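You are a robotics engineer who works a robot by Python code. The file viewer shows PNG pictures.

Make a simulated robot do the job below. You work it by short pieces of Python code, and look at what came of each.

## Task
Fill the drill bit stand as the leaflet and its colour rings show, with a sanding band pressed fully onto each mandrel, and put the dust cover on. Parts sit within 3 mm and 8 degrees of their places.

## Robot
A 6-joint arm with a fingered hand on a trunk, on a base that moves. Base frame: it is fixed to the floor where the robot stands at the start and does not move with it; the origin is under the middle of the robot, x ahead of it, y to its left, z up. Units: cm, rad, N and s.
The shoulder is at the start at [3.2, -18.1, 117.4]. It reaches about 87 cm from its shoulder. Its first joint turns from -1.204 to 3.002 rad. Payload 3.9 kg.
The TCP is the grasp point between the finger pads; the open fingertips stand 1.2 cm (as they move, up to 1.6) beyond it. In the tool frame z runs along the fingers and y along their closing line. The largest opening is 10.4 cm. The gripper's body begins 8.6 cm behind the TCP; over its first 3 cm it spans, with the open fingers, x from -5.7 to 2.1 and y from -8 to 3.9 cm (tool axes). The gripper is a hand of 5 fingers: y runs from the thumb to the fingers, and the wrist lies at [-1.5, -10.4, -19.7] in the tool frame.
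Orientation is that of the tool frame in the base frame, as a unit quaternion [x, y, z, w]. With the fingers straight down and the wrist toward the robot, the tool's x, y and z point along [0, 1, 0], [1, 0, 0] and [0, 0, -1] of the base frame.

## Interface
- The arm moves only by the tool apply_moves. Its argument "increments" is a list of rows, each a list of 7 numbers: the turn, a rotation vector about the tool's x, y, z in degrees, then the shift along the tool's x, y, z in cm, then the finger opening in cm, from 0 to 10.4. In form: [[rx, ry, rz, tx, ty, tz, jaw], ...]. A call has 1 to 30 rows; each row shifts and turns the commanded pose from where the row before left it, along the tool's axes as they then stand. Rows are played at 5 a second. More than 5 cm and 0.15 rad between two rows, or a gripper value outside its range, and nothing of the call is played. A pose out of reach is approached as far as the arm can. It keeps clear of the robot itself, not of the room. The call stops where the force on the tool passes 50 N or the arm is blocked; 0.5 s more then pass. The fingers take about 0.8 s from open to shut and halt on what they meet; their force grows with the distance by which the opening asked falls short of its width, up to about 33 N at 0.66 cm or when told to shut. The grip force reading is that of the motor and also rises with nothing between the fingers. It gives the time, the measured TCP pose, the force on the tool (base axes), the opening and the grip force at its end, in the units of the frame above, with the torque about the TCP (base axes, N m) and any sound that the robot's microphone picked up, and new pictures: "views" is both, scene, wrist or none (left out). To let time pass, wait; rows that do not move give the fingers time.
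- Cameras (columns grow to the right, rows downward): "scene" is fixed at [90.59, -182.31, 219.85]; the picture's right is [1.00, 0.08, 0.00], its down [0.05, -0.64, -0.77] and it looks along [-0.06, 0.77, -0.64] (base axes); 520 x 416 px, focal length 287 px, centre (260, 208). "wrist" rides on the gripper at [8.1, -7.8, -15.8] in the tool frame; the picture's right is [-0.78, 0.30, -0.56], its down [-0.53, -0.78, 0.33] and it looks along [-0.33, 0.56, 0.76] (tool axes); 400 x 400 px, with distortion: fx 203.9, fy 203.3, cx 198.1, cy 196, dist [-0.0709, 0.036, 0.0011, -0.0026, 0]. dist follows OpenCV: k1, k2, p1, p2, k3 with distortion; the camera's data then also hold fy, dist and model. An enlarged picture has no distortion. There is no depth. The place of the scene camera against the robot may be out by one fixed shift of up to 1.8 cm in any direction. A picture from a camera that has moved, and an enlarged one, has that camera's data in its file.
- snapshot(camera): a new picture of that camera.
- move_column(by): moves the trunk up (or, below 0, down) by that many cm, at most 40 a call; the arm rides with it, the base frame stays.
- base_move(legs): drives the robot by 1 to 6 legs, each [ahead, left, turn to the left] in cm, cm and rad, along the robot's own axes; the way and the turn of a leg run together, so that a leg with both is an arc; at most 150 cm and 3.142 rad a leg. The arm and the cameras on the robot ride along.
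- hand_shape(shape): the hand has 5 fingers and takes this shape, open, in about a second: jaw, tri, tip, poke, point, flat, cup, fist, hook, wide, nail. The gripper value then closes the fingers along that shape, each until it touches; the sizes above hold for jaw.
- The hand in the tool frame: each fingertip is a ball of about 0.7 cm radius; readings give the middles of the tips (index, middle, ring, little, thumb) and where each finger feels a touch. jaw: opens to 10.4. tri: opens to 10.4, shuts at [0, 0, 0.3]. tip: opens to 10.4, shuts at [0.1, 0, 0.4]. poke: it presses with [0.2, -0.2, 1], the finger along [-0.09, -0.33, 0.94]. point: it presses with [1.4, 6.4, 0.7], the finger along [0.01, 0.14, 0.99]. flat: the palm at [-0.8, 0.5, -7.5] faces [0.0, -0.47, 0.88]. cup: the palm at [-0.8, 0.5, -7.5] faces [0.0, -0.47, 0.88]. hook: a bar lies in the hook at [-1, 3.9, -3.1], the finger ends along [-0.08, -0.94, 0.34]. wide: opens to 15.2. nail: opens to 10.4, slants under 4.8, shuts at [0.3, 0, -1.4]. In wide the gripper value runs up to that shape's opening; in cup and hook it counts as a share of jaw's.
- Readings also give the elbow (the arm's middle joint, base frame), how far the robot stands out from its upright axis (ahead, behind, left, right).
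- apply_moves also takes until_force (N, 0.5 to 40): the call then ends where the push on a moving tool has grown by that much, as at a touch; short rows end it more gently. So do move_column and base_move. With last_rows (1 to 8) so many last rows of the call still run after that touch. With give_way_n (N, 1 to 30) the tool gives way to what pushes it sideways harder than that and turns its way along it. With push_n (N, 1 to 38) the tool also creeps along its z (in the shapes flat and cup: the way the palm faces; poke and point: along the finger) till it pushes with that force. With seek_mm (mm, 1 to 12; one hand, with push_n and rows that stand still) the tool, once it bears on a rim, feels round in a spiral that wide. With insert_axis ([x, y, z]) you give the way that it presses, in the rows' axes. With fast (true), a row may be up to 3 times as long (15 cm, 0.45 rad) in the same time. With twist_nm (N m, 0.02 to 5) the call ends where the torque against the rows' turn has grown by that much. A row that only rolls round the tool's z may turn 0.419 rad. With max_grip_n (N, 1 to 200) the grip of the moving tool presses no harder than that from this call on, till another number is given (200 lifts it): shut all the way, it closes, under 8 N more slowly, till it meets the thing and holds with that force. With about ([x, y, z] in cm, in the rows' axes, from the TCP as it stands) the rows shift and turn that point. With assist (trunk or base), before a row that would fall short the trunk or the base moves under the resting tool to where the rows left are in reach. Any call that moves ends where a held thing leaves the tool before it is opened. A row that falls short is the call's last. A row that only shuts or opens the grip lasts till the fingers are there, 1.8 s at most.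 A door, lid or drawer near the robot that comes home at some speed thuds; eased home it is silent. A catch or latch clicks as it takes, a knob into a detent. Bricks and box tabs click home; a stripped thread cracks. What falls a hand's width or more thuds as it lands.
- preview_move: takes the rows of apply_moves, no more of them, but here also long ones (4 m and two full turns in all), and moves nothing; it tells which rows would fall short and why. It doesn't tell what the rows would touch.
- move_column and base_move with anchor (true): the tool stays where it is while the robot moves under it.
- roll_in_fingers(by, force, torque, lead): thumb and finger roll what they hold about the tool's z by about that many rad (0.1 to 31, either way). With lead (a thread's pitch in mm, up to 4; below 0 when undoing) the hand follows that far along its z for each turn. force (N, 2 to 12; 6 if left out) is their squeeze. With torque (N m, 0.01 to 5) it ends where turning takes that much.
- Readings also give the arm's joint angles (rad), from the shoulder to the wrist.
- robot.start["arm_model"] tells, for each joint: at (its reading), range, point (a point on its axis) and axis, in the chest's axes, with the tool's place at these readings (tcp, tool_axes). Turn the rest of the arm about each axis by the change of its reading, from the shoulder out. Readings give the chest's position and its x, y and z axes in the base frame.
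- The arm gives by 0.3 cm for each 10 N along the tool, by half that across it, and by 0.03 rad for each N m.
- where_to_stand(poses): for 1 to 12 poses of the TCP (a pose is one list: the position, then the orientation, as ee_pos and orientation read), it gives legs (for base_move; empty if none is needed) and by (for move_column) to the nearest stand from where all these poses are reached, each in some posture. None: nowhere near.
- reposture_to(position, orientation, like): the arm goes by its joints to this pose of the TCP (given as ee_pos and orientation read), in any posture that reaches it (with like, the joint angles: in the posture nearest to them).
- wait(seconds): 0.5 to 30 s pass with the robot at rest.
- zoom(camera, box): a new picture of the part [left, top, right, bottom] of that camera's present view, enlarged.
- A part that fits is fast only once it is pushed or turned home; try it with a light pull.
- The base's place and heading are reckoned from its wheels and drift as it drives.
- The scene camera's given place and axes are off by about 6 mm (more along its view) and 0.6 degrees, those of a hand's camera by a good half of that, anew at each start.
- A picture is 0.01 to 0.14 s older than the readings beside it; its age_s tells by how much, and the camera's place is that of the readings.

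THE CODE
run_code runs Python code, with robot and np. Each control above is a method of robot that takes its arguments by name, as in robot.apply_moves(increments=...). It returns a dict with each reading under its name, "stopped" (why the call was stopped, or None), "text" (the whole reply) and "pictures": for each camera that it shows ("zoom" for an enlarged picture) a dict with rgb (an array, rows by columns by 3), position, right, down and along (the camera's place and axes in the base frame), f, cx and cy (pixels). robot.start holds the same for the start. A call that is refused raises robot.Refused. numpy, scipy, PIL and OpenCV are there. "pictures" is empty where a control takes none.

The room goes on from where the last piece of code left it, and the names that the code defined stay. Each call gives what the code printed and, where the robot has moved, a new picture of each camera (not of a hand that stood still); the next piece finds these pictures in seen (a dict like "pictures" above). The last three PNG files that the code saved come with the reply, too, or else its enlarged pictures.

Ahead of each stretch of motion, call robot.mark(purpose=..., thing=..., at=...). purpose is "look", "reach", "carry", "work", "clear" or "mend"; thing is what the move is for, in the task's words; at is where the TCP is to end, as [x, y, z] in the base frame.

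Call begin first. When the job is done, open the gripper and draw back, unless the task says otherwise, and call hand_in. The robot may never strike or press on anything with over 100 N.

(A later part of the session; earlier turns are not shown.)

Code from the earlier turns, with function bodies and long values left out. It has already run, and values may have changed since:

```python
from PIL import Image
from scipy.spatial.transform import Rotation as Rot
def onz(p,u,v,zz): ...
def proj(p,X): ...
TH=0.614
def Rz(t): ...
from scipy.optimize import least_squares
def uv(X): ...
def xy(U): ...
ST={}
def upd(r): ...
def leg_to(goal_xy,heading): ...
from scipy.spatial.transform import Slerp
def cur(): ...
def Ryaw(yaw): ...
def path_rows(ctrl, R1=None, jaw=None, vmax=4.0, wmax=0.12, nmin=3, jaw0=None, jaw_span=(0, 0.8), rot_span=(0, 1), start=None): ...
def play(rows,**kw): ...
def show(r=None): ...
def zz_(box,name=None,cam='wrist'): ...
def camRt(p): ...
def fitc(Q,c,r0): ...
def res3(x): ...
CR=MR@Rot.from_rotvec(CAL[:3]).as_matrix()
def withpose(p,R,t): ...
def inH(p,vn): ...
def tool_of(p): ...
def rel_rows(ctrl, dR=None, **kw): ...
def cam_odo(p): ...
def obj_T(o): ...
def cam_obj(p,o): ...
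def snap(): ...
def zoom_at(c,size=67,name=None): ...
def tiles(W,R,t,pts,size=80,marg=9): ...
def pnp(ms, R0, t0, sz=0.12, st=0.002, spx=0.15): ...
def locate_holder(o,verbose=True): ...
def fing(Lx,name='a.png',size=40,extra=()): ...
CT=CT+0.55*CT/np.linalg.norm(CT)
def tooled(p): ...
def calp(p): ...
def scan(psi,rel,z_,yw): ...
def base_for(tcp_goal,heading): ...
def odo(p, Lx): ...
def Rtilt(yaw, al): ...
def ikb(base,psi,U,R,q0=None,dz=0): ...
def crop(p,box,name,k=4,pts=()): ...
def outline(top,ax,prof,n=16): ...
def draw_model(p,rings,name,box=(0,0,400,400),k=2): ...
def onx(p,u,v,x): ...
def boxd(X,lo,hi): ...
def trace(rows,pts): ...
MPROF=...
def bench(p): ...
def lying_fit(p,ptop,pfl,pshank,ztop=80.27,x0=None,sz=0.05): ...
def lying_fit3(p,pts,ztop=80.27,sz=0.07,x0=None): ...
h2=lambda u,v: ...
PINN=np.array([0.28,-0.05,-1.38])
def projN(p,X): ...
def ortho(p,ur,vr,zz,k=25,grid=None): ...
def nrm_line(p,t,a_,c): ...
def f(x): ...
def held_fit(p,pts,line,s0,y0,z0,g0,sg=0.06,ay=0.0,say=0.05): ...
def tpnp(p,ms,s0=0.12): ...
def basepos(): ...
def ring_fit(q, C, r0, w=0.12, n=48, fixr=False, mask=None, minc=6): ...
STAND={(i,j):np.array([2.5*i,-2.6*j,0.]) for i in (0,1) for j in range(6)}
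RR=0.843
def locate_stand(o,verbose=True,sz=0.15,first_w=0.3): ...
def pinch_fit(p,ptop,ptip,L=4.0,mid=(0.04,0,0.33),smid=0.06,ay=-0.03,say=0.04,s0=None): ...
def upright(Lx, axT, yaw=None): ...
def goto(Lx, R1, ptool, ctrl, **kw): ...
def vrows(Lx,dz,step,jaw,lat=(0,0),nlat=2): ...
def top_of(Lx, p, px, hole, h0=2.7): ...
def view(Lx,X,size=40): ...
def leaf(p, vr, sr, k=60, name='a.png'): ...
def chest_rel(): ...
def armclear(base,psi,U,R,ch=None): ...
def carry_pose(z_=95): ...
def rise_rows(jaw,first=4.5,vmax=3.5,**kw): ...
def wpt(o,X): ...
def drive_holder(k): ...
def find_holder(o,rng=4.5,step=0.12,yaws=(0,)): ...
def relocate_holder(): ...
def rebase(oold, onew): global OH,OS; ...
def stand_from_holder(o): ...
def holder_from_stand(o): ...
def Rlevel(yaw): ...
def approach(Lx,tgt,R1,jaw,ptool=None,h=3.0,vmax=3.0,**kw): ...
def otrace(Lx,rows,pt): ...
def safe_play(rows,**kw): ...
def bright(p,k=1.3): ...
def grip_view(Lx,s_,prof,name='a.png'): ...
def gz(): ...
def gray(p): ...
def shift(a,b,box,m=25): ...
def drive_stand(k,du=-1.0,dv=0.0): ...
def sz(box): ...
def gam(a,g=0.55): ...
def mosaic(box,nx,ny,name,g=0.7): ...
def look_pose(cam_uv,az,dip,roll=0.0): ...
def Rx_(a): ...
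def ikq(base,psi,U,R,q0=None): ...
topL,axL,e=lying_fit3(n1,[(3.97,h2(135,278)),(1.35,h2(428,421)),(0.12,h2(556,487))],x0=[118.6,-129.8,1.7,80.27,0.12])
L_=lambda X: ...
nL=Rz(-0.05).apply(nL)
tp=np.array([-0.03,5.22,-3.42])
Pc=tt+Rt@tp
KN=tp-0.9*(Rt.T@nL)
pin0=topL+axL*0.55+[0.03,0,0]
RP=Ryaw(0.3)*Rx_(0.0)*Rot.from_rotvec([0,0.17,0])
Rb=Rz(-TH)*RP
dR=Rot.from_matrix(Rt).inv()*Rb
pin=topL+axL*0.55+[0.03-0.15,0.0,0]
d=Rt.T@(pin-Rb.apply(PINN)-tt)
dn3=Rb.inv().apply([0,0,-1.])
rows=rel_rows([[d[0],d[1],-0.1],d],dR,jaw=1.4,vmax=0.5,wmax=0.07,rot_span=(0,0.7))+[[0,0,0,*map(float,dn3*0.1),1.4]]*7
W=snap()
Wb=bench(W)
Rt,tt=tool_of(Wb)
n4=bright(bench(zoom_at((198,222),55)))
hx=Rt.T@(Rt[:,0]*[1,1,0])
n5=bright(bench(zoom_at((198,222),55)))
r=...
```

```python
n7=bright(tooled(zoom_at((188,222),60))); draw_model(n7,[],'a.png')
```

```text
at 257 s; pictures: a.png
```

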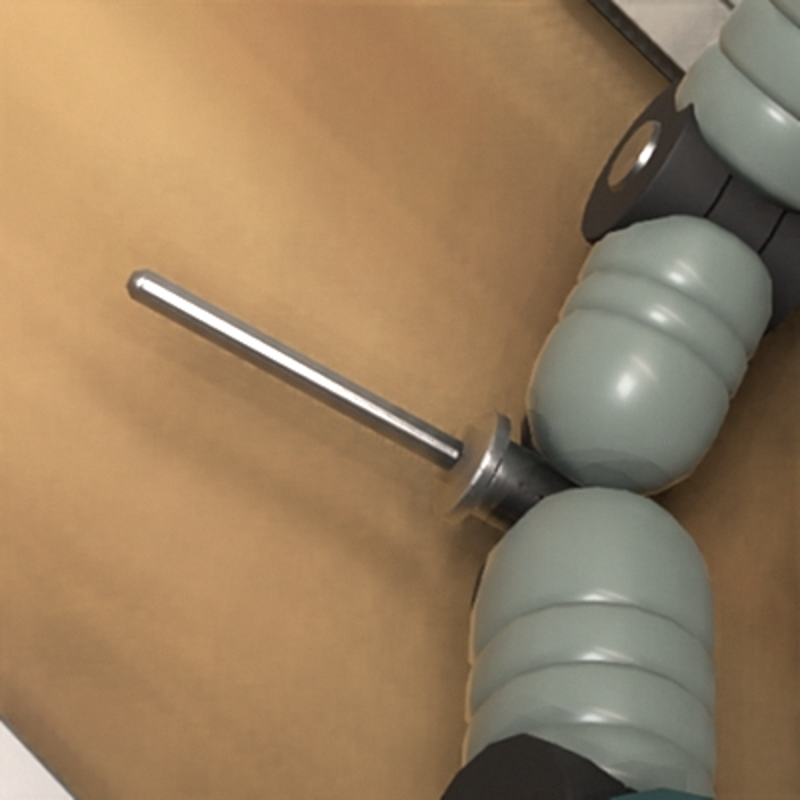

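```python
def nail_fit(p,ptip,pfl,y0=-0.27,z0=-0.9,xg=0.25):
    def mk(x): return x[:3],np.array([np.sqrt(1-x[3]**2-x[4]**2),x[3],x[4]])
    def f(x):
        t,a_=mk(x); g=t+a_*(xg-t[0])/a_[0]
        return np.r_[(proj(p,t+a_*3.97)-ptip)/0.7,(proj(p,t+a_*1.35)-pfl)/1.0,(g[1]-y0)/0.06,(g[2]-z0)/0.08,x[3]/0.15,x[4]/0.15]
    s=least_squares(f,[-0.2,y0,z0,0,0]); return (*mk(s.x),s.fun)
topH,axH,e=nail_fit(n7,h2(134,282),h2(459,457)); print(topH,axH,topH+4*axH,e)
draw_model(n7,outline(topH,axH,MPROF),'a.png')
```

```text
[-0.08 -0.21 -0.99] [ 1.  -0.   0.1] [ 3.9  -0.23 -0.6 ] [ 0.13 -0.01 -0.32  0.24  0.93 -0.77 -0.03  0.66]
at 257 s; pictures: a.png
```

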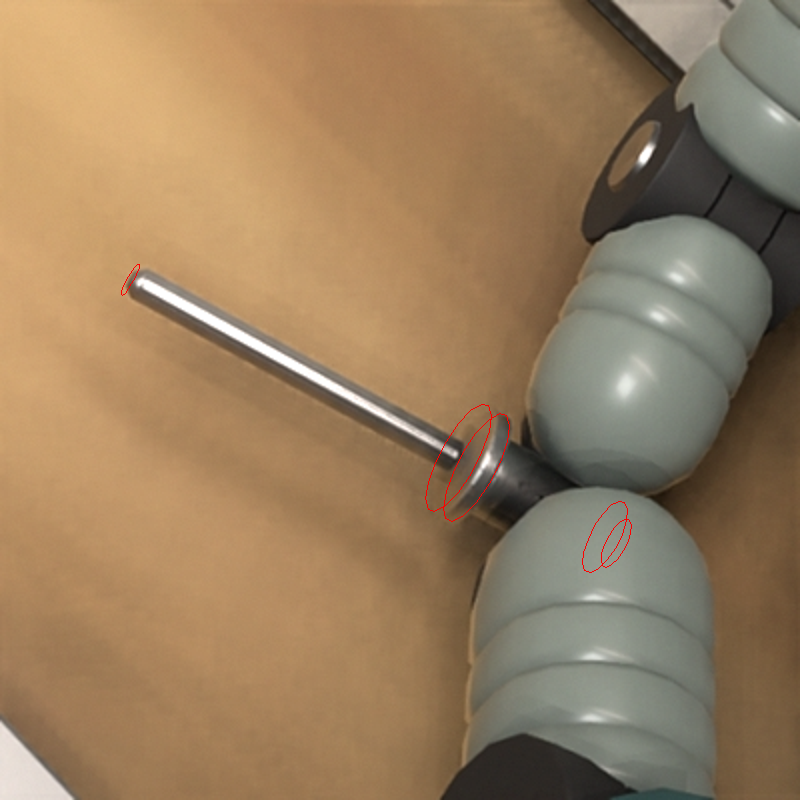

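```python
topH,axH,e=nail_fit(n7,h2(134,282),h2(466,460)); tipH=topH+4*axH; print(topH,axH,tipH)
def Rup(yaw,ax):  # tool rotation (bench axes) that stands ax vertical, fingers toward -v turned by yaw
    R0=(Rz(-TH)*Rtilt(yaw,1.47)).as_matrix(); a_=R0@ax; v=np.cross(a_,[0,0,-1.])
    return Rot.from_rotvec(v)*Rot.from_matrix(R0)
HO=np.array([112.7,-51.8,82.75])
for psi in (0.75,0.6,0.45):
 for base in [(40,-40),(42,-32),(44,-25),(46,-18)]:
  for yw in (0.0,0.2):
    Rf=Rz(TH)*Rup(yw,axH); R0=Rz(psi-0.927)*cur()[1]; sl=Slerp([0,1],Rot.concatenate([R0,Rf])); Uf=HO-Rup(yw,axH).apply(tipH)
    U0=np.r_[np.array(base)+Rz(psi-0.927).apply([76,1.6,0])[:2],90]
    q=None; em=0; qs=[]
    for t in np.linspace(0,1,9):
        q,e,pts=ikq(base,psi,U0*(1-t)+t*(Uf+[0,0,7]),sl(t),q); em=max(em,e); qs.append(q)
    q,e,pts=ikq(base,psi,Uf+[0,0,-1.4],Rf,q); em=max(em,e); qs.append(q); qs=np.array(qs)
    if em<0.05: print(psi,base,yw,U0[:2].round(0),np.round(q,2),'min q4',qs[:,3].min().round(2),'q2',qs[:,1].min().round(2),qs[:,1].max().round(2),'step',np.abs(np.diff(qs,axis=0)).max().round(2),'elbow',pts[3].round(0),'cam',uv(xy(Uf)+Rf.apply(CT)).round(0))
```

```text
[-0.11 -0.25 -1.09] [0.98 0.04 0.19] [ 3.82 -0.1  -0.35]
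at 257 s; pictures: none, as the robot has not moved
```

```python
axA=np.array([0.99,0.02,0.14]); axA/=np.linalg.norm(axA)
def test(base,psi,yw,verbose=False):
    Rf=Rz(TH)*Rup(yw,axA); R0=Rz(psi-0.927)*cur()[1]; sl=Slerp([0,1],Rot.concatenate([R0,Rf])); Uf=HO-Rup(yw,axA).apply(tipH)
    U0=np.r_[np.array(base)+Rz(psi-0.927).apply([76,1.6,0])[:2],90]
    q=None; es=[]; qs=[]
    for t in np.linspace(0,1,9):
        q,e,pts=ikq(base,psi,U0*(1-t)+t*(Uf+[0,0,7]),sl(t),q); es.append(e); qs.append(q)
    q,e,pts=ikq(base,psi,Uf+[0,0,-1.4],Rf,q); es.append(e); qs.append(q); qs=np.array(qs)
    if verbose: print(np.round(np.c_[qs,es],2))
    return max(es),qs,pts,U0,uv(xy(Uf)+Rf.apply(CT))
_=test((44,-25),0.6,0.0,True)
```

```text
[[-0.16  1.49  0.    1.64  1.06 -0.78  0.96  0.48]
 [-0.29  1.62  0.    1.71  0.93 -0.82  1.11  0.  ]
 [-0.44  1.78  0.    1.75  0.85 -0.87  1.24  0.  ]
 [-0.55  1.91  0.    1.77  0.8  -0.97  1.32  0.  ]
 [-0.65  2.03  0.    1.79  0.78 -1.07  1.36  0.  ]
 [-0.76  2.14  0.    1.79  0.78 -1.19  1.38  0.  ]
 [-0.86  2.24  0.    1.78  0.79 -1.3   1.38  0.  ]
 [-0.97  2.32  0.    1.76  0.8  -1.42  1.36  0.  ]
 [-1.07  2.38  0.    1.72  0.8  -1.54  1.33  0.  ]
 [-1.15  2.36  0.    1.72  0.76 -1.46  1.42  4.51]]
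at 257 s; pictures: none, as the robot has not moved
```

```python
qn=np.array(ST['joint angles']); print(qn,basepos())
RCAR=Rtilt(0.3,0.25); UC=np.array([116.0,-126,89.0]); b0,ps0=basepos()
def chain(base,psi,poses,q):
    out=[];es=[]
    for (Ua,Ra),(Ub,Rb_) in zip(poses[:-1],poses[1:]):
        sl=Slerp([0,1],Rot.concatenate([Ra,Rb_]))
        for t in np.linspace(0,1,8)[1:]:
            q,e,pts=ikq(base,psi,Ua*(1-t)+t*Ub,sl(t),q); out.append(q); es.append(e)
    return np.array(out),max(es),pts
qs,e,pts=chain(b0,ps0,[(uv(cur()[0]),cur()[1]),(UC,RCAR)],qn); qc=qs[-1]; print(np.round(qc,2),e,pts[3],armclear(b0,ps0,UC,RCAR))
for psi in (0.8,0.65,0.5):
 for base in [(40,-42),(42,-34),(44,-26),(46,-18)]:
  for yw in (0.0,0.2):
    Rf=Rz(TH)*Rup(yw,axA); Uf=HO-Rup(yw,axA).apply(tipH)
    U0=np.r_[np.array(base)+Rz(psi-ps0).apply(np.r_[UC[:2]-b0,0])[:2],89]
    qs,e,pts=chain(base,psi,[(U0,Rz(psi-ps0)*RCAR),(Uf+[0,0,7],Rf),(Uf+[0,0,-1.4],Rf)],qc)
    if e<0.05: print(psi,base,yw,U0[:2].round(0),np.round(qs[-1],2),'min q4',qs[:,3].min().round(2),'q2',qs[:,1].min().round(2),qs[:,1].max().round(2),'step',np.abs(np.diff(qs,axis=0)).max().round(2),'elbow',pts[3].round(0),'cam',uv(xy(Uf)+Rf.apply(CT)).round(0))
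```

```text
[ 0.2   1.    0.    1.38  0.8  -0.94  0.58] (array([  39.76, -130.76]), 0.927)
[ 0.48  0.76  0.    1.53  0.23 -1.49  0.43] 5.560017932832378e-12 [  81.8  -142.97   96.62] q2 0.76 q4 1.53 e0.0 box 11.1 tab 15.1
0.8 (40, -42) 0.0 [116. -47.] [ 0.57  0.37  0.    0.86 -1.14 -1.46  0.24] min q4 0.86 q2 0.37 0.67 step 0.21 elbow [ 76. -48.  92.] cam [104. -35.  80.]
0.8 (40, -42) 0.2 [116. -47.] [ 0.41  0.4   0.    1.1  -1.09 -1.33  0.15] min q4 1.1 q2 0.4 0.69 step 0.2 elbow [ 73. -52.  89.] cam [101. -37.  80.]
0.8 (42, -34) 0.0 [118. -39.] [ 0.33  0.52  0.    1.13 -0.95 -1.49  0.2 ] min q4 1.13 q2 0.52 0.72 step 0.18 elbow [ 76. -48.  90.] cam [104. -35.  80.]
0.8 (42, -34) 0.2 [118. -39.] [ 0.16  0.57  0.    1.32 -0.9  -1.37  0.18] min q4 1.32 q2 0.57 0.73 step 0.16 elbow [ 74. -53.  90.] cam [101. -37.  80.]
0.8 (44, -26) 0.0 [120. -31.] [ 0.06  0.7   0.    1.32 -0.73 -1.53  0.28] min q4 1.32 q2 0.7 0.88 step 0.13 elbow [ 76. -49.  92.] cam [104. -35.  80.]
0.8 (44, -26) 0.2 [120. -31.] [-0.13  0.79  0.    1.48 -0.68 -1.42  0.33] min q4 1.48 q2 0.78 1.08 step 0.17 elbow [ 75. -54.  94.] cam [101. -37.  80.]
0.65 (40, -42) 0.0 [115. -58.] [ 0.73  0.21  0.    0.67 -1.32 -1.38  0.29] min q4 0.67 q2 0.21 0.63 step 0.25 elbow [ 75. -46.  93.] cam [104. -35.  80.]
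0.65 (40, -42) 0.2 [115. -58.] [ 0.56  0.23  0.    0.96 -1.28 -1.23  0.16] min q4 0.96 q2 0.23 0.64 step 0.23 elbow [ 72. -50.  90.] cam [101. -37.  80.]
0.65 (42, -34) 0.0 [117. -50.] [ 0.5   0.34  0.    0.99 -1.16 -1.37  0.18] min q4 0.99 q2 0.34 0.67 step 0.21 elbow [ 75. -46.  90.] cam [104. -35.  80.]
0.65 (42, -34) 0.2 [117. -50.] [ 0.35  0.38  0.    1.2  -1.1  -1.23  0.11] min q4 1.2 q2 0.38 0.68 step 0.2 elbow [ 72. -49.  89.] cam [101. -37.  80.]
0.65 (44, -26) 0.0 [119. -42.] [ 0.3   0.5   0.    1.19 -0.98 -1.38  0.17] min q4 1.19 q2 0.5 0.71 step 0.18 elbow [ 74. -45.  90.] cam [104. -35.  80.]
0.65 (44, -26) 0.2 [119. -42.] [ 0.13  0.56  0.    1.37 -0.92 -1.25  0.16] min q4 1.37 q2 0.56 0.73 step 0.16 elbow [ 72. -50.  90.] cam [101. -37.  80.]
0.65 (46, -18) 0.0 [121. -34.] [ 0.07  0.69  0.    1.32 -0.77 -1.39  0.25] min q4 1.32 q2 0.69 0.86 step 0.13 elbow [ 74. -45.  92.] cam [104. -35.  80.]
0.65 (46, -18) 0.2 [121. -34.] [-0.12  0.79  0.    1.47 -0.72 -1.27  0.32] min q4 1.47 q2 0.77 1.07 step 0.17 elbow [ 72. -50.  94.] cam [101. -37.  80.]
0.5 (40, -42) 0.0 [111. -69.] [ 0.9   0.06  0.    0.4  -1.48 -1.33  0.4 ] min q4 0.4 q2 0.06 0.59 step 0.27 elbow [ 76. -46.  97.] cam [104. -35.  80.]
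0.5 (40, -42) 0.2 [111. -69.] [ 0.68  0.08  0.    0.79 -1.45 -1.15  0.21] min q4 0.79 q2 0.07 0.6 step 0.26 elbow [ 71. -48.  92.] cam [101. -37.  80.]
0.5 (42, -34) 0.0 [113. -61.] [ 0.65  0.18  0.    0.83 -1.34 -1.28  0.21] min q4 0.83 q2 0.18 0.63 step 0.25 elbow [ 74. -44.  92.] cam [104. -35.  80.]
0.5 (42, -34) 0.2 [113. -61.] [ 0.49  0.2   0.    1.07 -1.29 -1.12  0.1 ] min q4 1.07 q2 0.2 0.64 step 0.23 elbow [ 71. -47.  89.] cam [101. -37.  80.]
0.5 (44, -26) 0.0 [115. -53.] [ 0.47  0.32  0.    1.06 -1.18 -1.26  0.14] min q4 1.06 q2 0.32 0.67 step 0.21 elbow [ 73. -42.  89.] cam [104. -35.  80.]
0.5 (44, -26) 0.2 [115. -53.] [ 0.32  0.36  0.    1.25 -1.11 -1.1   0.08] min q4 1.25 q2 0.36 0.68 step 0.19 elbow [ 70. -46.  88.] cam [101. -37.  80.]
0.5 (46, -18) 0.0 [117. -45.] [ 0.3   0.49  0.    1.2  -1.   -1.24  0.15] min q4 1.2 q2 0.49 0.71 step 0.18 elbow [ 73. -41.  89.] cam [104. -35.  80.]
0.5 (46, -18) 0.2 [117. -45.] [ 0.14  0.56  0.    1.36 -0.93 -1.1   0.14] min q4 1.36 q2 0.56 0.72 step 0.15 elbow [ 70. -45.  90.] cam [101. -37.  80.]
at 257 s; pictures: none, as the robot has not moved
```

```python
robot.mark(purpose="carry",thing="second mandrel to the stand's left back hole",at=[float(v) for v in xy([112.7,-51.8,84.9])])
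p,R=cur()
rows=path_rows([p+xy([-0.8,0,4]),xy(UC)],RCAR,jaw=0,vmax=2.0,wmax=0.1,rot_span=(0.2,1))
r=safe_play(rows)
n8=bright(tooled(zoom_at((188,222),60))); print(shift(n7,n8,(55,125,110,170)),shift(n7,n8,(215,200,262,265)))
assert r.get('touch') and r['opening']>0.0
r=upd(robot.base_move(legs=[leg_to(xy([40.5,-37,0]),TH+0.62)])); show(r); print(basepos())
n9=bright(tooled(zoom_at((188,222),60))); draw_model(n9,outline(topH,axH,MPROF),'a.png')
```

```text
t 259.0 uv [ 115.94 -125.89   88.86] rot [-0.25 -0.03  0.3 ] F [-0.3, 0.3, 0.1] open 0.07 grip 4.8 stopped None tips [0.44, 0.49, -1.39] [0.26, -1.13, -1.52]
{'touch': [[0.2, 0.05, -0.86], None, None, None, [0.22, -0.49, -0.95]], "joints allow a turn about the tool's z of": [1.745, -1.571]}
(np.float64(-0.59), np.float64(1.71), 0.84) (np.float64(-0.4), np.float64(0.98), 0.8)
t 264.0 uv [113.34 -55.99  88.8 ] rot [-0.25  0.01 -0.01] F [-1.2, 0.6, 0.0] open 0.07 grip 5.7 stopped None tips [0.44, 0.49, -1.39] [0.26, -1.13, -1.52]
{'touch': [[0.21, -0.02, -0.85], None, None, None, [0.19, -0.47, -0.96]]}
(array([ 39.41, -36.91]), 0.621)
at 264 s; pictures: scene, wrist, a.png
```

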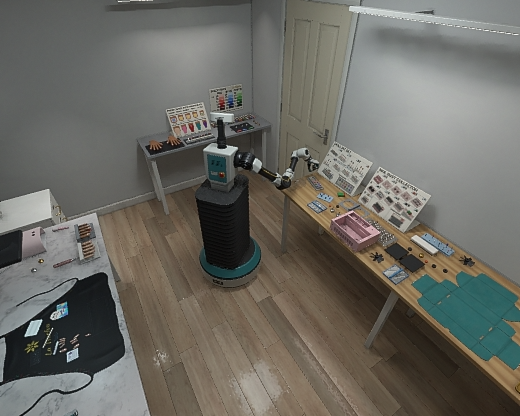

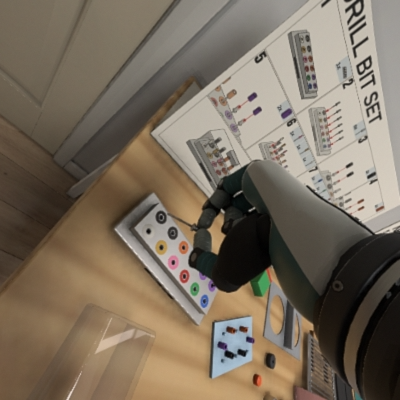

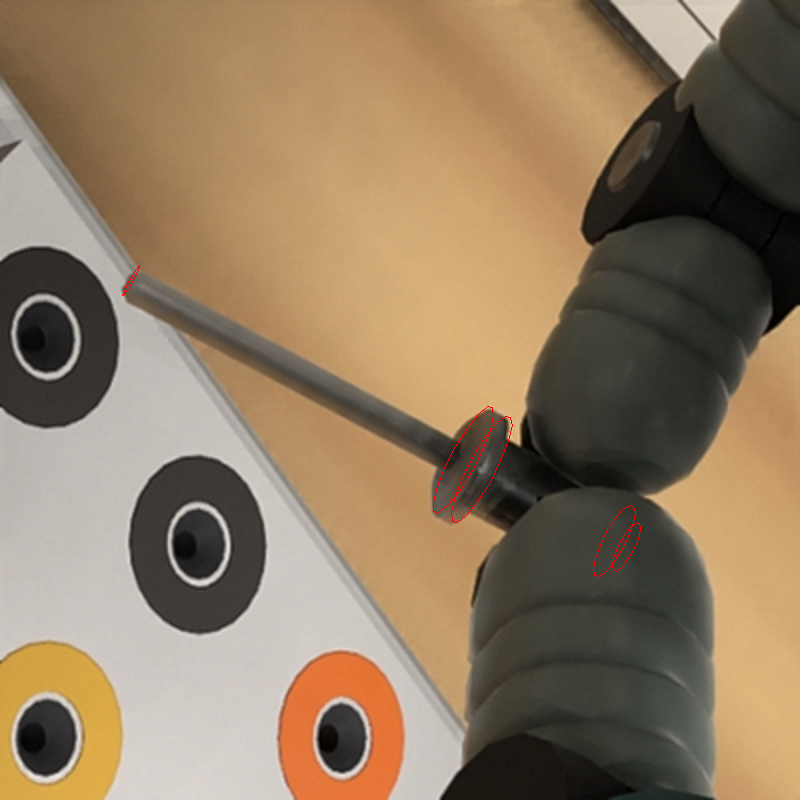

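```python
W=snap(); Wb=bench(W); q=withpose(n9,*cam_odo(W))
A_=onz(q,*h2(46,337),82.75); B_=onz(q,*h2(198,543),82.75); yw=np.arctan2(*(A_-B_)[[1,0]])-np.pi/2; print(uv(A_),np.linalg.norm(A_-B_),yw-TH)
o=np.r_[A_-Rz(TH-0.27).apply(STAND[1,0]),TH-0.27]
LS=locate_stand(o); OS=LS['o'].copy(); print(uv(OS[:3]),OS[3]-TH)
Ws=withpose(W,LS['R'],LS['t'])
RCOL={}
for k,X in STAND.items():
    c=[W['rgb'][int(round(v)),int(round(u))] for u,v in [proj(Ws,X+0.62*np.array([np.cos(a),np.sin(a),0])) for a in np.arange(0,6.28,0.8)]]
    RCOL[k]=np.median(c,0)
print(RCOL)
Image.fromarray(gam(ortho(Wb,(84,128),(-70,-32),80,k=25,grid=2),0.7)).save('a.png')
SL=withpose(zz_([105,180,195,270]),LS['R'],LS['t']); draw_model(SL,[],'b.png')
```

```text
[115.36 -54.95  82.75] 2.5551703404871695 -0.30746287827322105
stand 10 rings, max px 0.48 dz,tilt [0.1616, -0.0008, -0.0031] tool [ 0.7  -1.51  6.32] [-0.2441, -0.0341, 0.296]
[113.09 -54.32  82.75] -0.30787984525109097
{(0, 0): array([173. , 167.5, 157. ]), (0, 1): array([186. , 149.5,  81. ]), (0, 2): array([214., 130., 155.]), (0, 3): array([162.,  73.,  68.]), (0, 4): array([ 81. , 142.5,  91.5]), (0, 5): array([ 83.5, 103.5, 162.5]), (1, 0): array([44.5, 41. , 38. ]), (1, 1): array([57., 53., 51.]), (1, 2): array([186.5, 109.5,  72.5]), (1, 3): array([26.5, 27. , 21. ]), (1, 4): array([65., 60., 76.]), (1, 5): array([126.5,  94. , 146.5])}
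at 264 s; pictures: a.png, b.png
```

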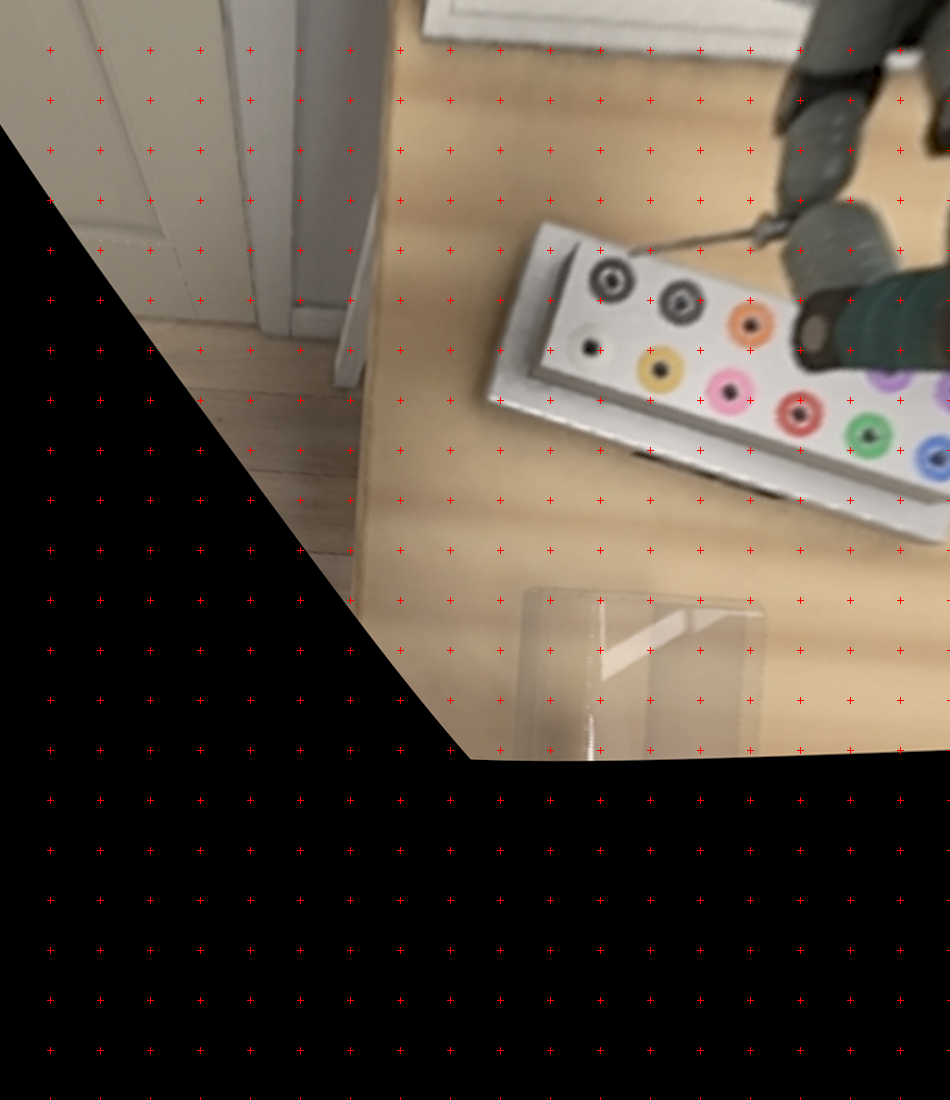

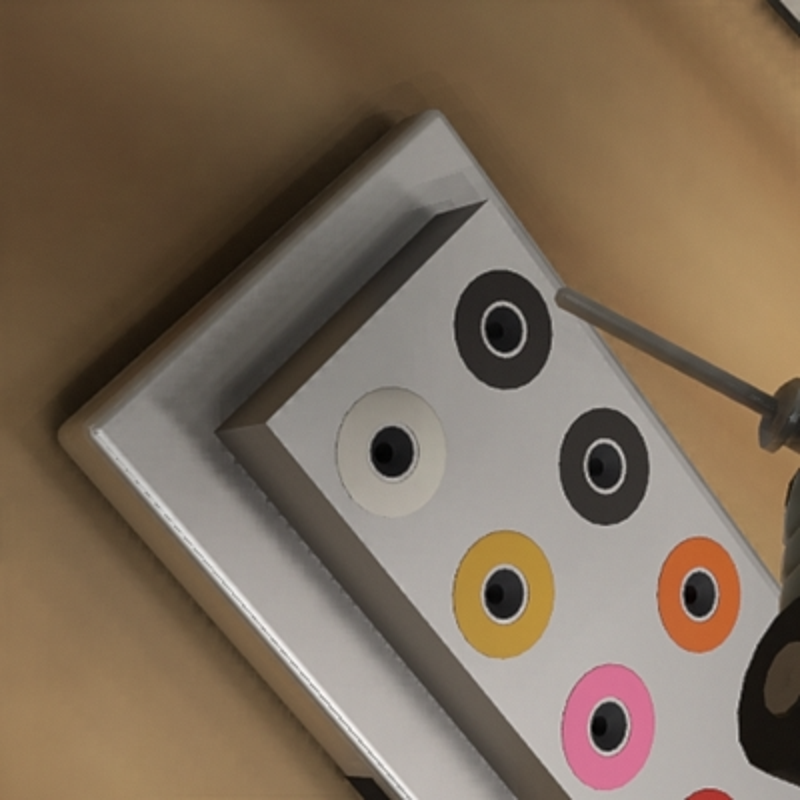

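```python
BC={'tf':onz(SL,*h2(267,423),0),'tb':onz(SL,*h2(487,200),0)}; print(BC)
for zz in (-0.9,-1.0,-1.1,-1.2): print(zz,onz(SL,*h2(217,430),zz),onz(SL,*h2(432,212),zz),onz(SL,*h2(95,432),zz),onz(SL,*h2(438,112),zz))
HO=uv(wpt(OS,STAND[1,0])); print(HO); qn=np.array(ST['joint angles']); b0,ps0=basepos()
for db in [(0,0),(3,0),(4,0),(5,-1),(5,2)]:
  for yw in (-0.05,0.1):
    Rf=Rz(TH)*Rup(yw,axA); Uf=HO-Rup(yw,axA).apply(tipH); base=b0+db
    qs,e,pts=chain(base,ps0,[(uv(cur()[0])+[*db,0],cur()[1]),(Uf+[0,0,7],Rf),(Uf+[0,0,-1.4],Rf)],qn)
    print(db,yw,round(e,2),np.round(qs[-1],2),'min q4',qs[:,3].min().round(2),'elbow',pts[3].round(0),'cam',uv(xy(Uf)+Rf.apply(CT)).round(0))
```

```text
{'tf': array([-1.1,  1.5,  0. ]), 'tb': array([3.55, 1.52, 0.  ])}
-0.9 [-1.24  1.61 -0.9 ] [ 3.29  1.69 -0.9 ] [-2.42  2.66 -0.9 ] [ 4.4   2.71 -0.9 ]
-1.0 [-1.19  1.58 -1.  ] [ 3.36  1.66 -1.  ] [-2.38  2.63 -1.  ] [ 4.48  2.69 -1.  ]
-1.1 [-1.14  1.55 -1.1 ] [ 3.43  1.63 -1.1 ] [-2.34  2.61 -1.1 ] [ 4.55  2.66 -1.1 ]
-1.2 [-1.1   1.52 -1.2 ] [ 3.5  1.6 -1.2] [-2.3   2.58 -1.2 ] [ 4.62  2.64 -1.2 ]
[115.47 -55.07  82.75]
(0, 0) -0.05 0.0 [ 0.82  0.32  0.    0.47 -1.3  -1.27  0.37] min q4 0.47 elbow [ 78. -45.  96.] cam [108. -38.  80.]
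(0, 0) 0.1 0.0 [ 0.65  0.34  0.    0.75 -1.24 -1.17  0.25] min q4 0.75 elbow [ 75. -48.  93.] cam [105. -39.  80.]
(3, 0) -0.05 0.0 [ 0.67  0.31  0.    0.74 -1.23 -1.34  0.26] min q4 0.74 elbow [ 78. -46.  93.] cam [108. -38.  80.]
(3, 0) 0.1 0.0 [ 0.53  0.33  0.    0.95 -1.19 -1.24  0.18] min q4 0.95 elbow [ 75. -49.  91.] cam [105. -39.  80.]
(4, 0) -0.05 0.0 [ 0.62  0.3   0.    0.81 -1.22 -1.36  0.23] min q4 0.81 elbow [ 78. -47.  92.] cam [108. -38.  80.]
(4, 0) 0.1 0.0 [ 0.5   0.33  0.    1.01 -1.18 -1.26  0.16] min q4 1.01 elbow [ 75. -50.  90.] cam [105. -39.  80.]
(5, -1) -0.05 0.0 [ 0.6   0.28  0.    0.86 -1.23 -1.39  0.22] min q4 0.86 elbow [ 78. -48.  91.] cam [108. -38.  80.]
(5, -1) 0.1 0.0 [ 0.48  0.3   0.    1.05 -1.19 -1.28  0.14] min q4 1.05 elbow [ 76. -50.  89.] cam [105. -39.  80.]
(5, 2) -0.05 0.0 [ 0.55  0.34  0.    0.91 -1.17 -1.37  0.2 ] min q4 0.91 elbow [ 78. -47.  91.] cam [108. -38.  80.]
(5, 2) 0.1 0.0 [ 0.43  0.36  0.    1.09 -1.13 -1.27  0.14] min q4 1.09 elbow [ 75. -50.  89.] cam [105. -39.  80.]
at 264 s; pictures: none, as the robot has not moved
```

```python
R1=(Rz(-(OS[3]-TH))*Rup(0.06,axA)).as_matrix()
rows=goto(LS,R1,tipH,[STAND[1,0]+[0,0.5,7],STAND[1,0]+[0,0,6]],jaw=0,vmax=2.0,wmax=0.11)
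print(np.c_[otrace(LS,rows,tipH),otrace(LS,rows,CT)][::2])
r=safe_play(rows)
W=snap(); R_,t_=cam_obj(W,OS); Ws=withpose(W,R_,t_); print('cam',t_)
hv=withpose(zoom_at(proj(Ws,np.array([1.2,-3,1.5])),110),R_,t_)
ringl=lambda X,r_:[X+r_*np.array([np.cos(a),np.sin(a),0]) for a in np.linspace(0,2*np.pi,25)]
BOX=[[np.array(p_,float) for p_ in [(-1.1,1.5,0),(3.6,1.5,0),(3.6,-14.5,0),(-1.1,-14.5,0),(-1.1,1.5,0),(-1.1,1.5,-1.2),(3.6,1.5,-1.2),(3.6,1.5,0)]]]
draw_model(bright(hv),[ringl(X,RR) for X in STAND.values()]+BOX,'a.png',k=3)
S5=sz([305,165,329,193]); Image.fromarray(gam(S5['rgb'],0.8)).resize((S5['rgb'].shape[1]*2,S5['rgb'].shape[0]*2),Image.BICUBIC).save('b.png'); print(S5['rgb'].shape)
```

```text
[[ -0.45   2.09   5.72 -11.1    8.46  19.81]
 [ -0.22   2.08   5.67 -11.46   9.97  18.47]
 [  0.14   1.98   5.64 -11.85  11.69  16.34]
 [  0.6    1.74   5.66 -12.12  13.08  13.55]
 [  1.14   1.36   5.79 -12.15  13.78  10.47]
 [  1.7    0.92   6.01 -11.94  13.73   7.58]
 [  2.23   0.47   6.24 -11.55  13.2    5.29]
 [  2.5    0.     6.   -11.3   12.49   3.54]]
t 267.4 uv [115.89 -55.66  92.29] rot [-1.43 -0.02  0.07] F [-0.2, -0.6, 0.8] open 0.05 grip 5.4 stopped None tips [0.44, 0.49, -1.39] [0.26, -1.13, -1.52]
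{'touch': [[0.16, 0.03, -0.87], None, None, None, [0.25, -0.49, -0.92]], "joints allow a turn about the tool's z of": [0.873, -1.222]}
cam [-11.22  12.69   3.4 ]
(416, 520, 3)
at 267 s; pictures: scene, wrist, a.png, b.png
```

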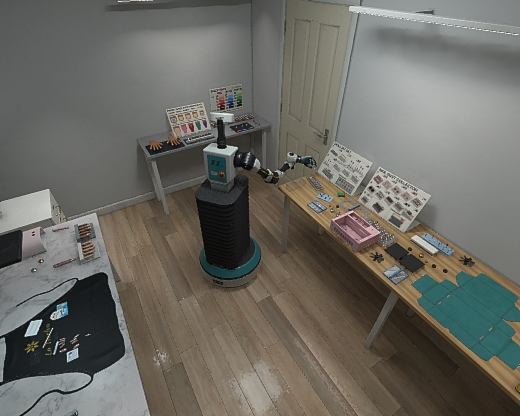

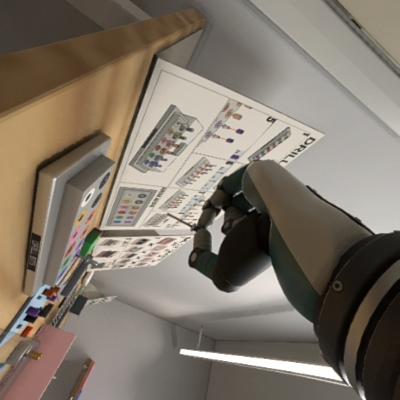

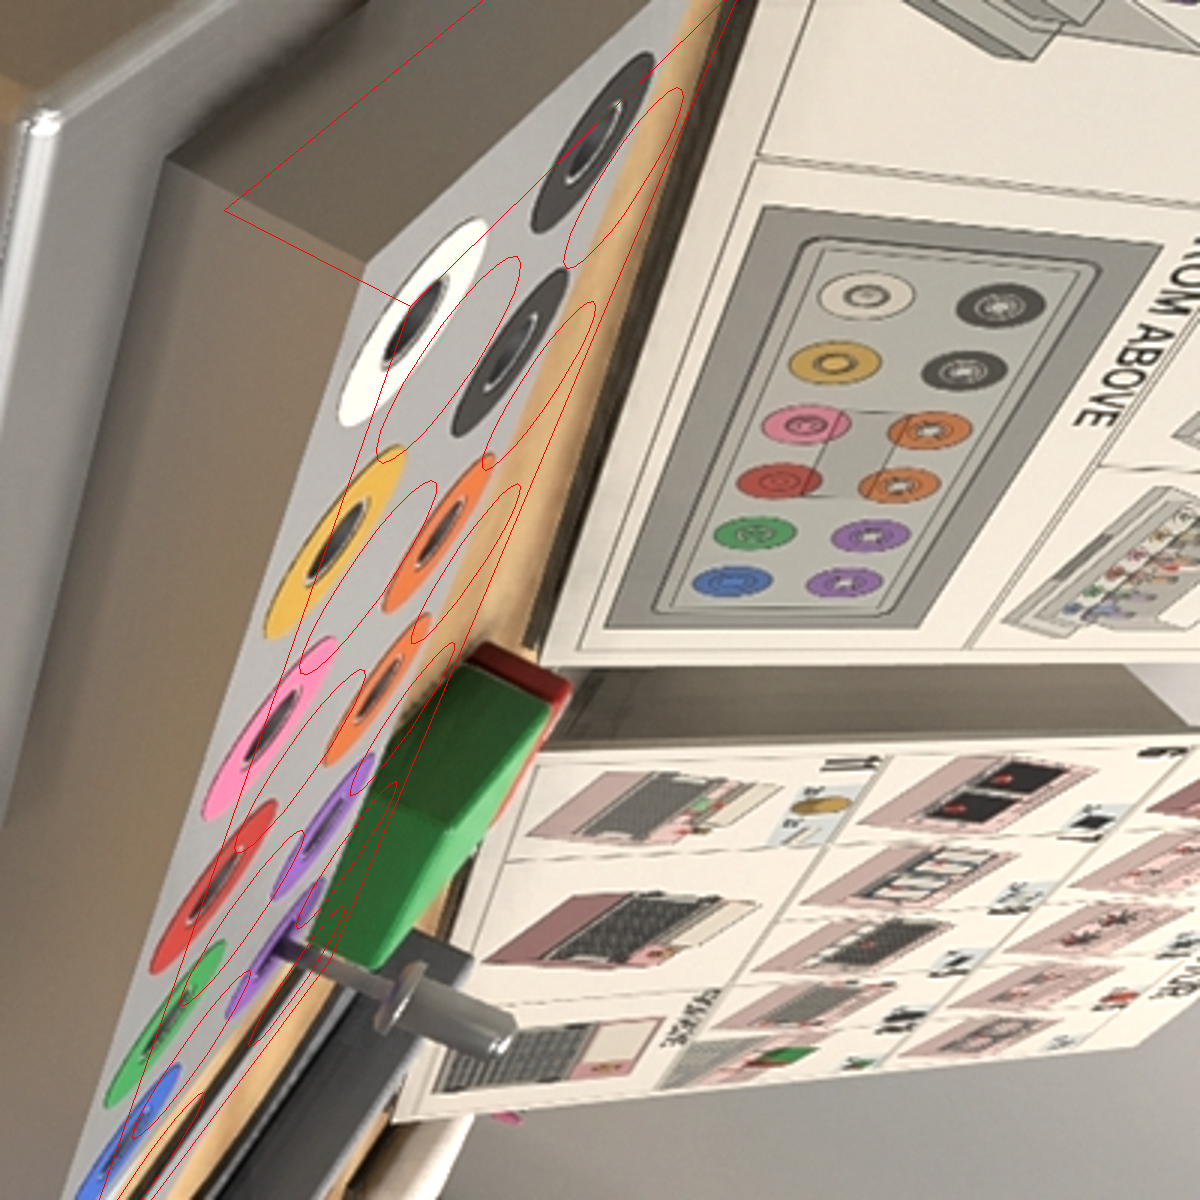

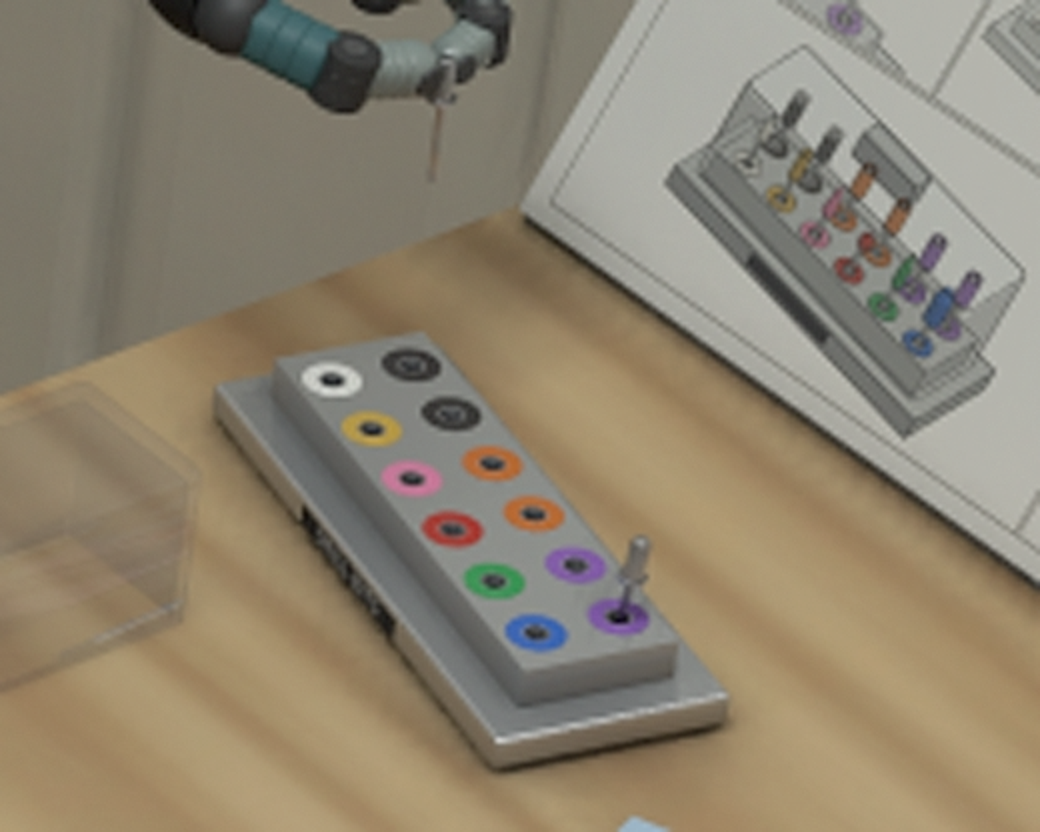

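```python
def h3(u,v): return np.array([u,v])/3-0.5+1/6
pk={(0,0):(413,322),(1,0):(593,143),(1,1):(510,352),(0,1):(336,542),(1,2):(440,533),(0,2):(270,728),(1,3):(378,690),(0,3):(213,887),(1,4):(323,827),(0,4):(165,1023)}
Rw,tw,e,x=pnp([(hv,STAND[k],h3(*c)) for k,c in pk.items()],R_,t_,sz=0.5); print(tw,e.round(2),x)
RtL=Rw@CR.T; ttL=tw-RtL@CT; print('tip',ttL+RtL@tipH,'axis',RtL@axH)
ps={(0,0):(332,380),(1,0):(410,365),(0,1):(372,429),(1,1):(451,414),(0,2):(411,479),(1,2):(492,464),(0,3):(452,529),(1,3):(533,514),(0,4):(494,581),(1,4):(575,565),(0,5):(536,633),(1,5):(618,617)}
Rs,ts=camRt(S5); o0=np.r_[xy([110.08,-50.61,82.75])]
def fs(x):
    Ro=Rz(x[3]).as_matrix(); q=withpose(S5,Ro.T@Rs,Ro.T@(ts-x[:3]))
    return np.r_[np.concatenate([proj(q,STAND[k])-h2(*c) for k,c in ps.items()]),(x[2]-82.75)/1.5]
s=least_squares(fs,np.r_[o0,TH-0.262]); print(uv(s.x[:3]),s.x[3]-TH,np.abs(s.fun).max()); SO=s.x
def sst(p): Ro=Rz(SO[3]).as_matrix(); R,t=camRt(p); return withpose(p,Ro.T@R,Ro.T@(t-SO[:3]))
nw=bright(withpose(zoom_at((188,222),60),Rw,tw)); draw_model(nw,[],'a.png')
S6=sst(sz([308,163,320,173])); Image.fromarray(gam(S6['rgb'],0.8)).resize((1040,832),Image.BICUBIC).save('b.png')
```

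```text
[-11.2   12.63   3.7 ] [0.08 0.07 0.25 0.21 0.27 0.06 0.22 0.25 0.04 0.4 ] [ 0.02 -0.06  0.3  -0.    0.   -0.  ]
tip [2.62 0.15 6.1 ] axis [ 0.03 -0.04 -1.  ]
[109.89 -48.07  84.02] -0.22859655669694878 0.8484506078239255
at 267 s; pictures: a.png, b.png
```

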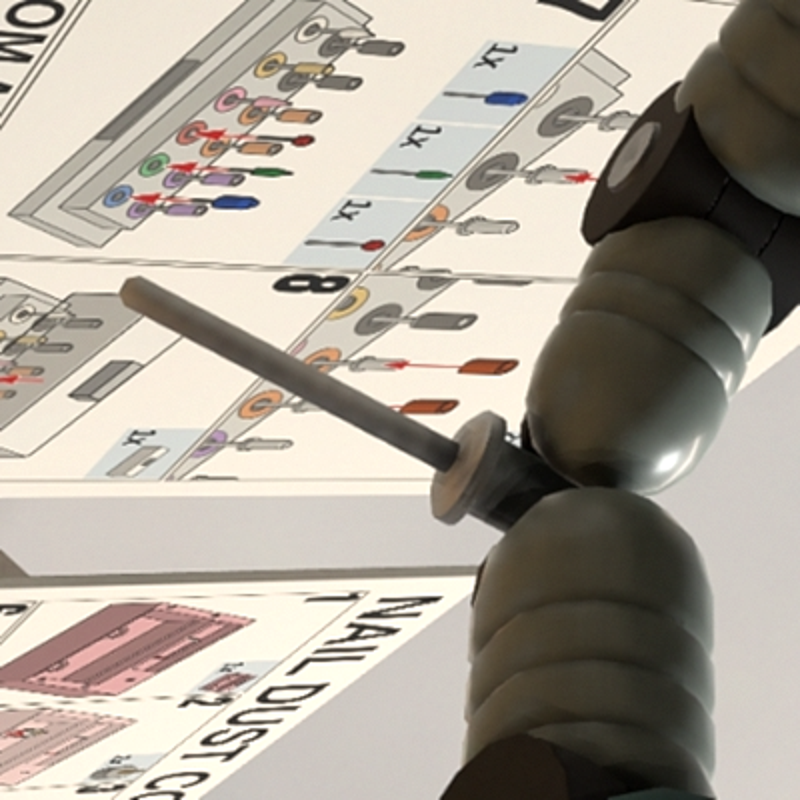

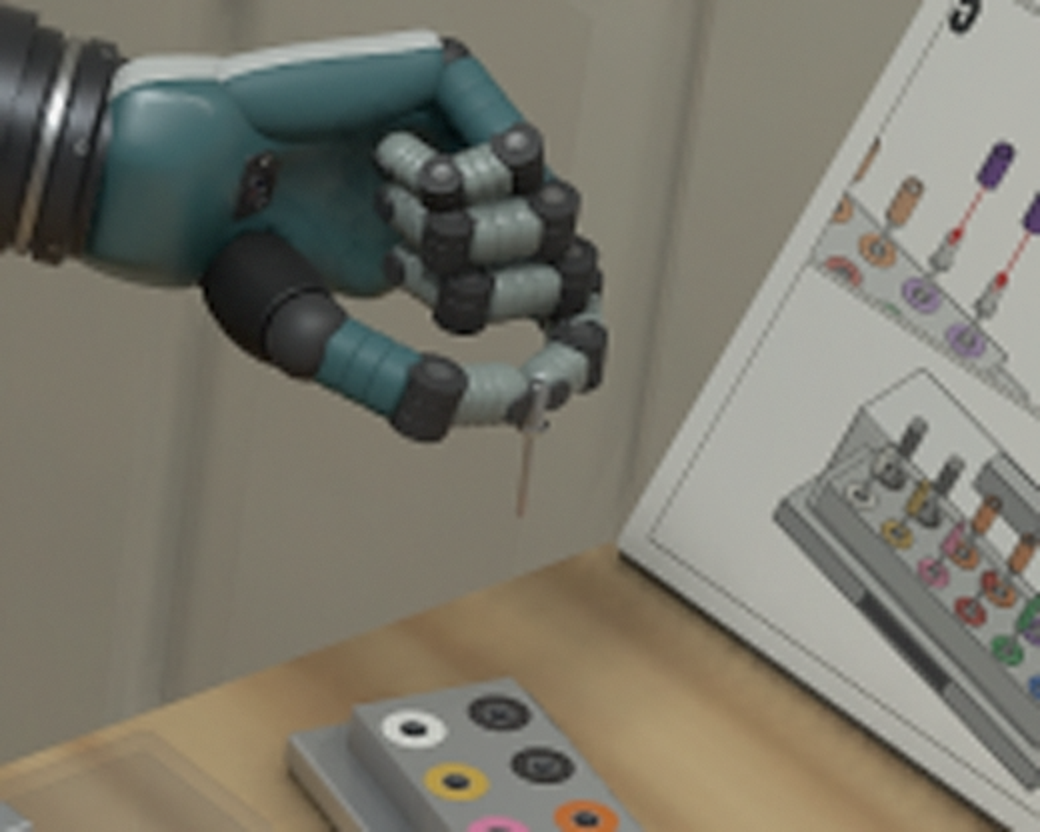

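```python
print('ring check',proj(S6,STAND[1,0])*2+0.5,proj(S6,STAND[0,0])*2+0.5)
def two_fit(pw,wpts,ps_,spts,x0):
    def mk(x): return x[:3],np.array([x[3],x[4],-np.sqrt(1-x[3]**2-x[4]**2)])
    def f(x):
        tp,a_=mk(x); P=lambda s_:tp+a_*(s_-4)
        return np.r_[np.concatenate([(proj(pw,P(s_))-c)/1.5 for s_,c in wpts]),np.concatenate([(proj(ps_,P(s_))-c)/[0.6,1.2] for s_,c in spts])]
    s=least_squares(f,x0); return (*mk(s.x),s.fun)
tp,a_,e=two_fit(nw,[(3.99,h2(124,287)),(1.35,h2(463,467))],S6,[(4,h2(520,517)),(1.28,h2(535,425)),(0.05,h2(541,385))],[2.5,0,6,0,0]); print(tp,a_,e)
tipH=RtL.T@(tp-ttL); axH=RtL.T@a_; topH=tipH-4*axH; print(topH,axH,tipH)
draw_model(nw,outline(tp-4*a_,a_,MPROF),'a.png')
```

```text
ring check [498.21 713.37] [412.47 729.2 ]
[2.44 0.22 6.07] [-0.02 -0.01 -1.  ] [ 1.25  0.87 -1.43 -0.93  0.32 -0.63 -0.49  0.33 -0.15 -0.09]
[-0.09 -0.27 -1.04] [0.99 0.01 0.14] [ 3.87 -0.24 -0.48]
at 267 s; pictures: a.png
```

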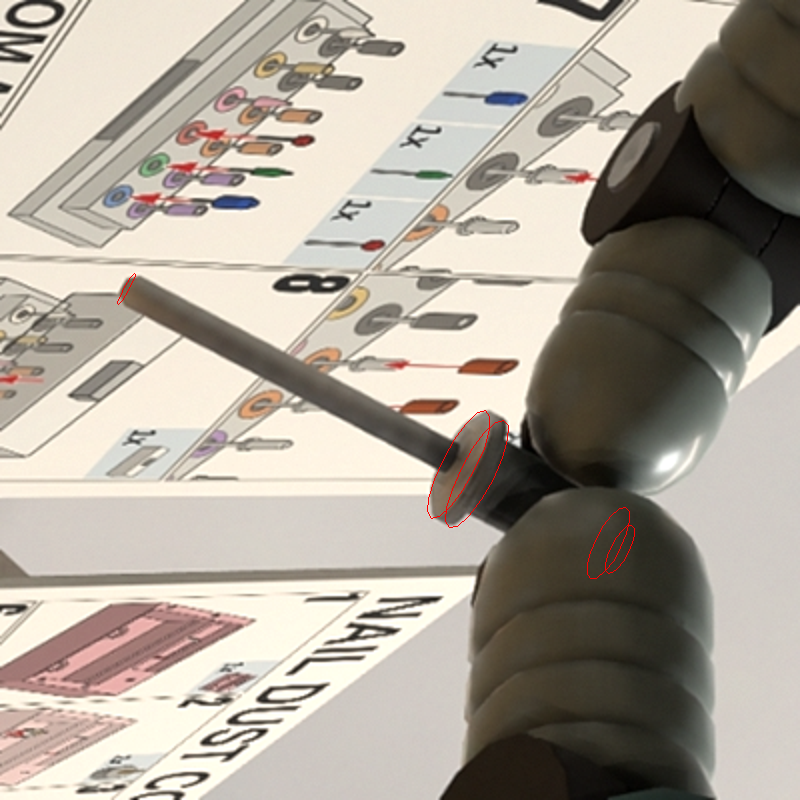

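```python
d=STAND[1,0]+[0,0,0.55]-tp
r=play(rel_rows([RtL.T@(d*[1,1,0.4]),RtL.T@d],jaw=0,vmax=1.0),until_force=3); show(r)
W=snap(); R_,t_=cam_obj(W,OS); t_=t_+np.array([0.02,-0.06,0.3]); Ws=withpose(W,R_,t_); print('cam',t_)
hv=withpose(zoom_at(proj(Ws,np.array([1.4,0.5,0.6])),80),R_,t_)
draw_model(bright(hv),BOX,'a.png',k=3)
S6=sst(sz([308,168,320,178])); Image.fromarray(gam(S6['rgb'],0.8)).resize((1040,832),Image.BICUBIC).save('b.png'); print(proj(S6,STAND[1,0])*2+0.5,proj(S6,STAND[1,0]+[0,0,0.55])*2+0.5)
```

```text
t 270.2 uv [116.05 -55.92  86.95] rot [-1.43 -0.03  0.07] F [0.0, 0.0, -0.5] open 0.05 grip 4.6 stopped None tips [0.44, 0.49, -1.39] [0.26, -1.13, -1.52]
{'touch': [[0.18, -0.02, -0.88], None, None, None, [0.2, -0.49, -0.88]], "joints allow a turn about the tool's z of": [0.698, -1.047]}
cam [-11.08  12.39  -1.68]
[498.21 553.37] [500.68 536.02]
at 270 s; pictures: scene, wrist, a.png, b.png
```

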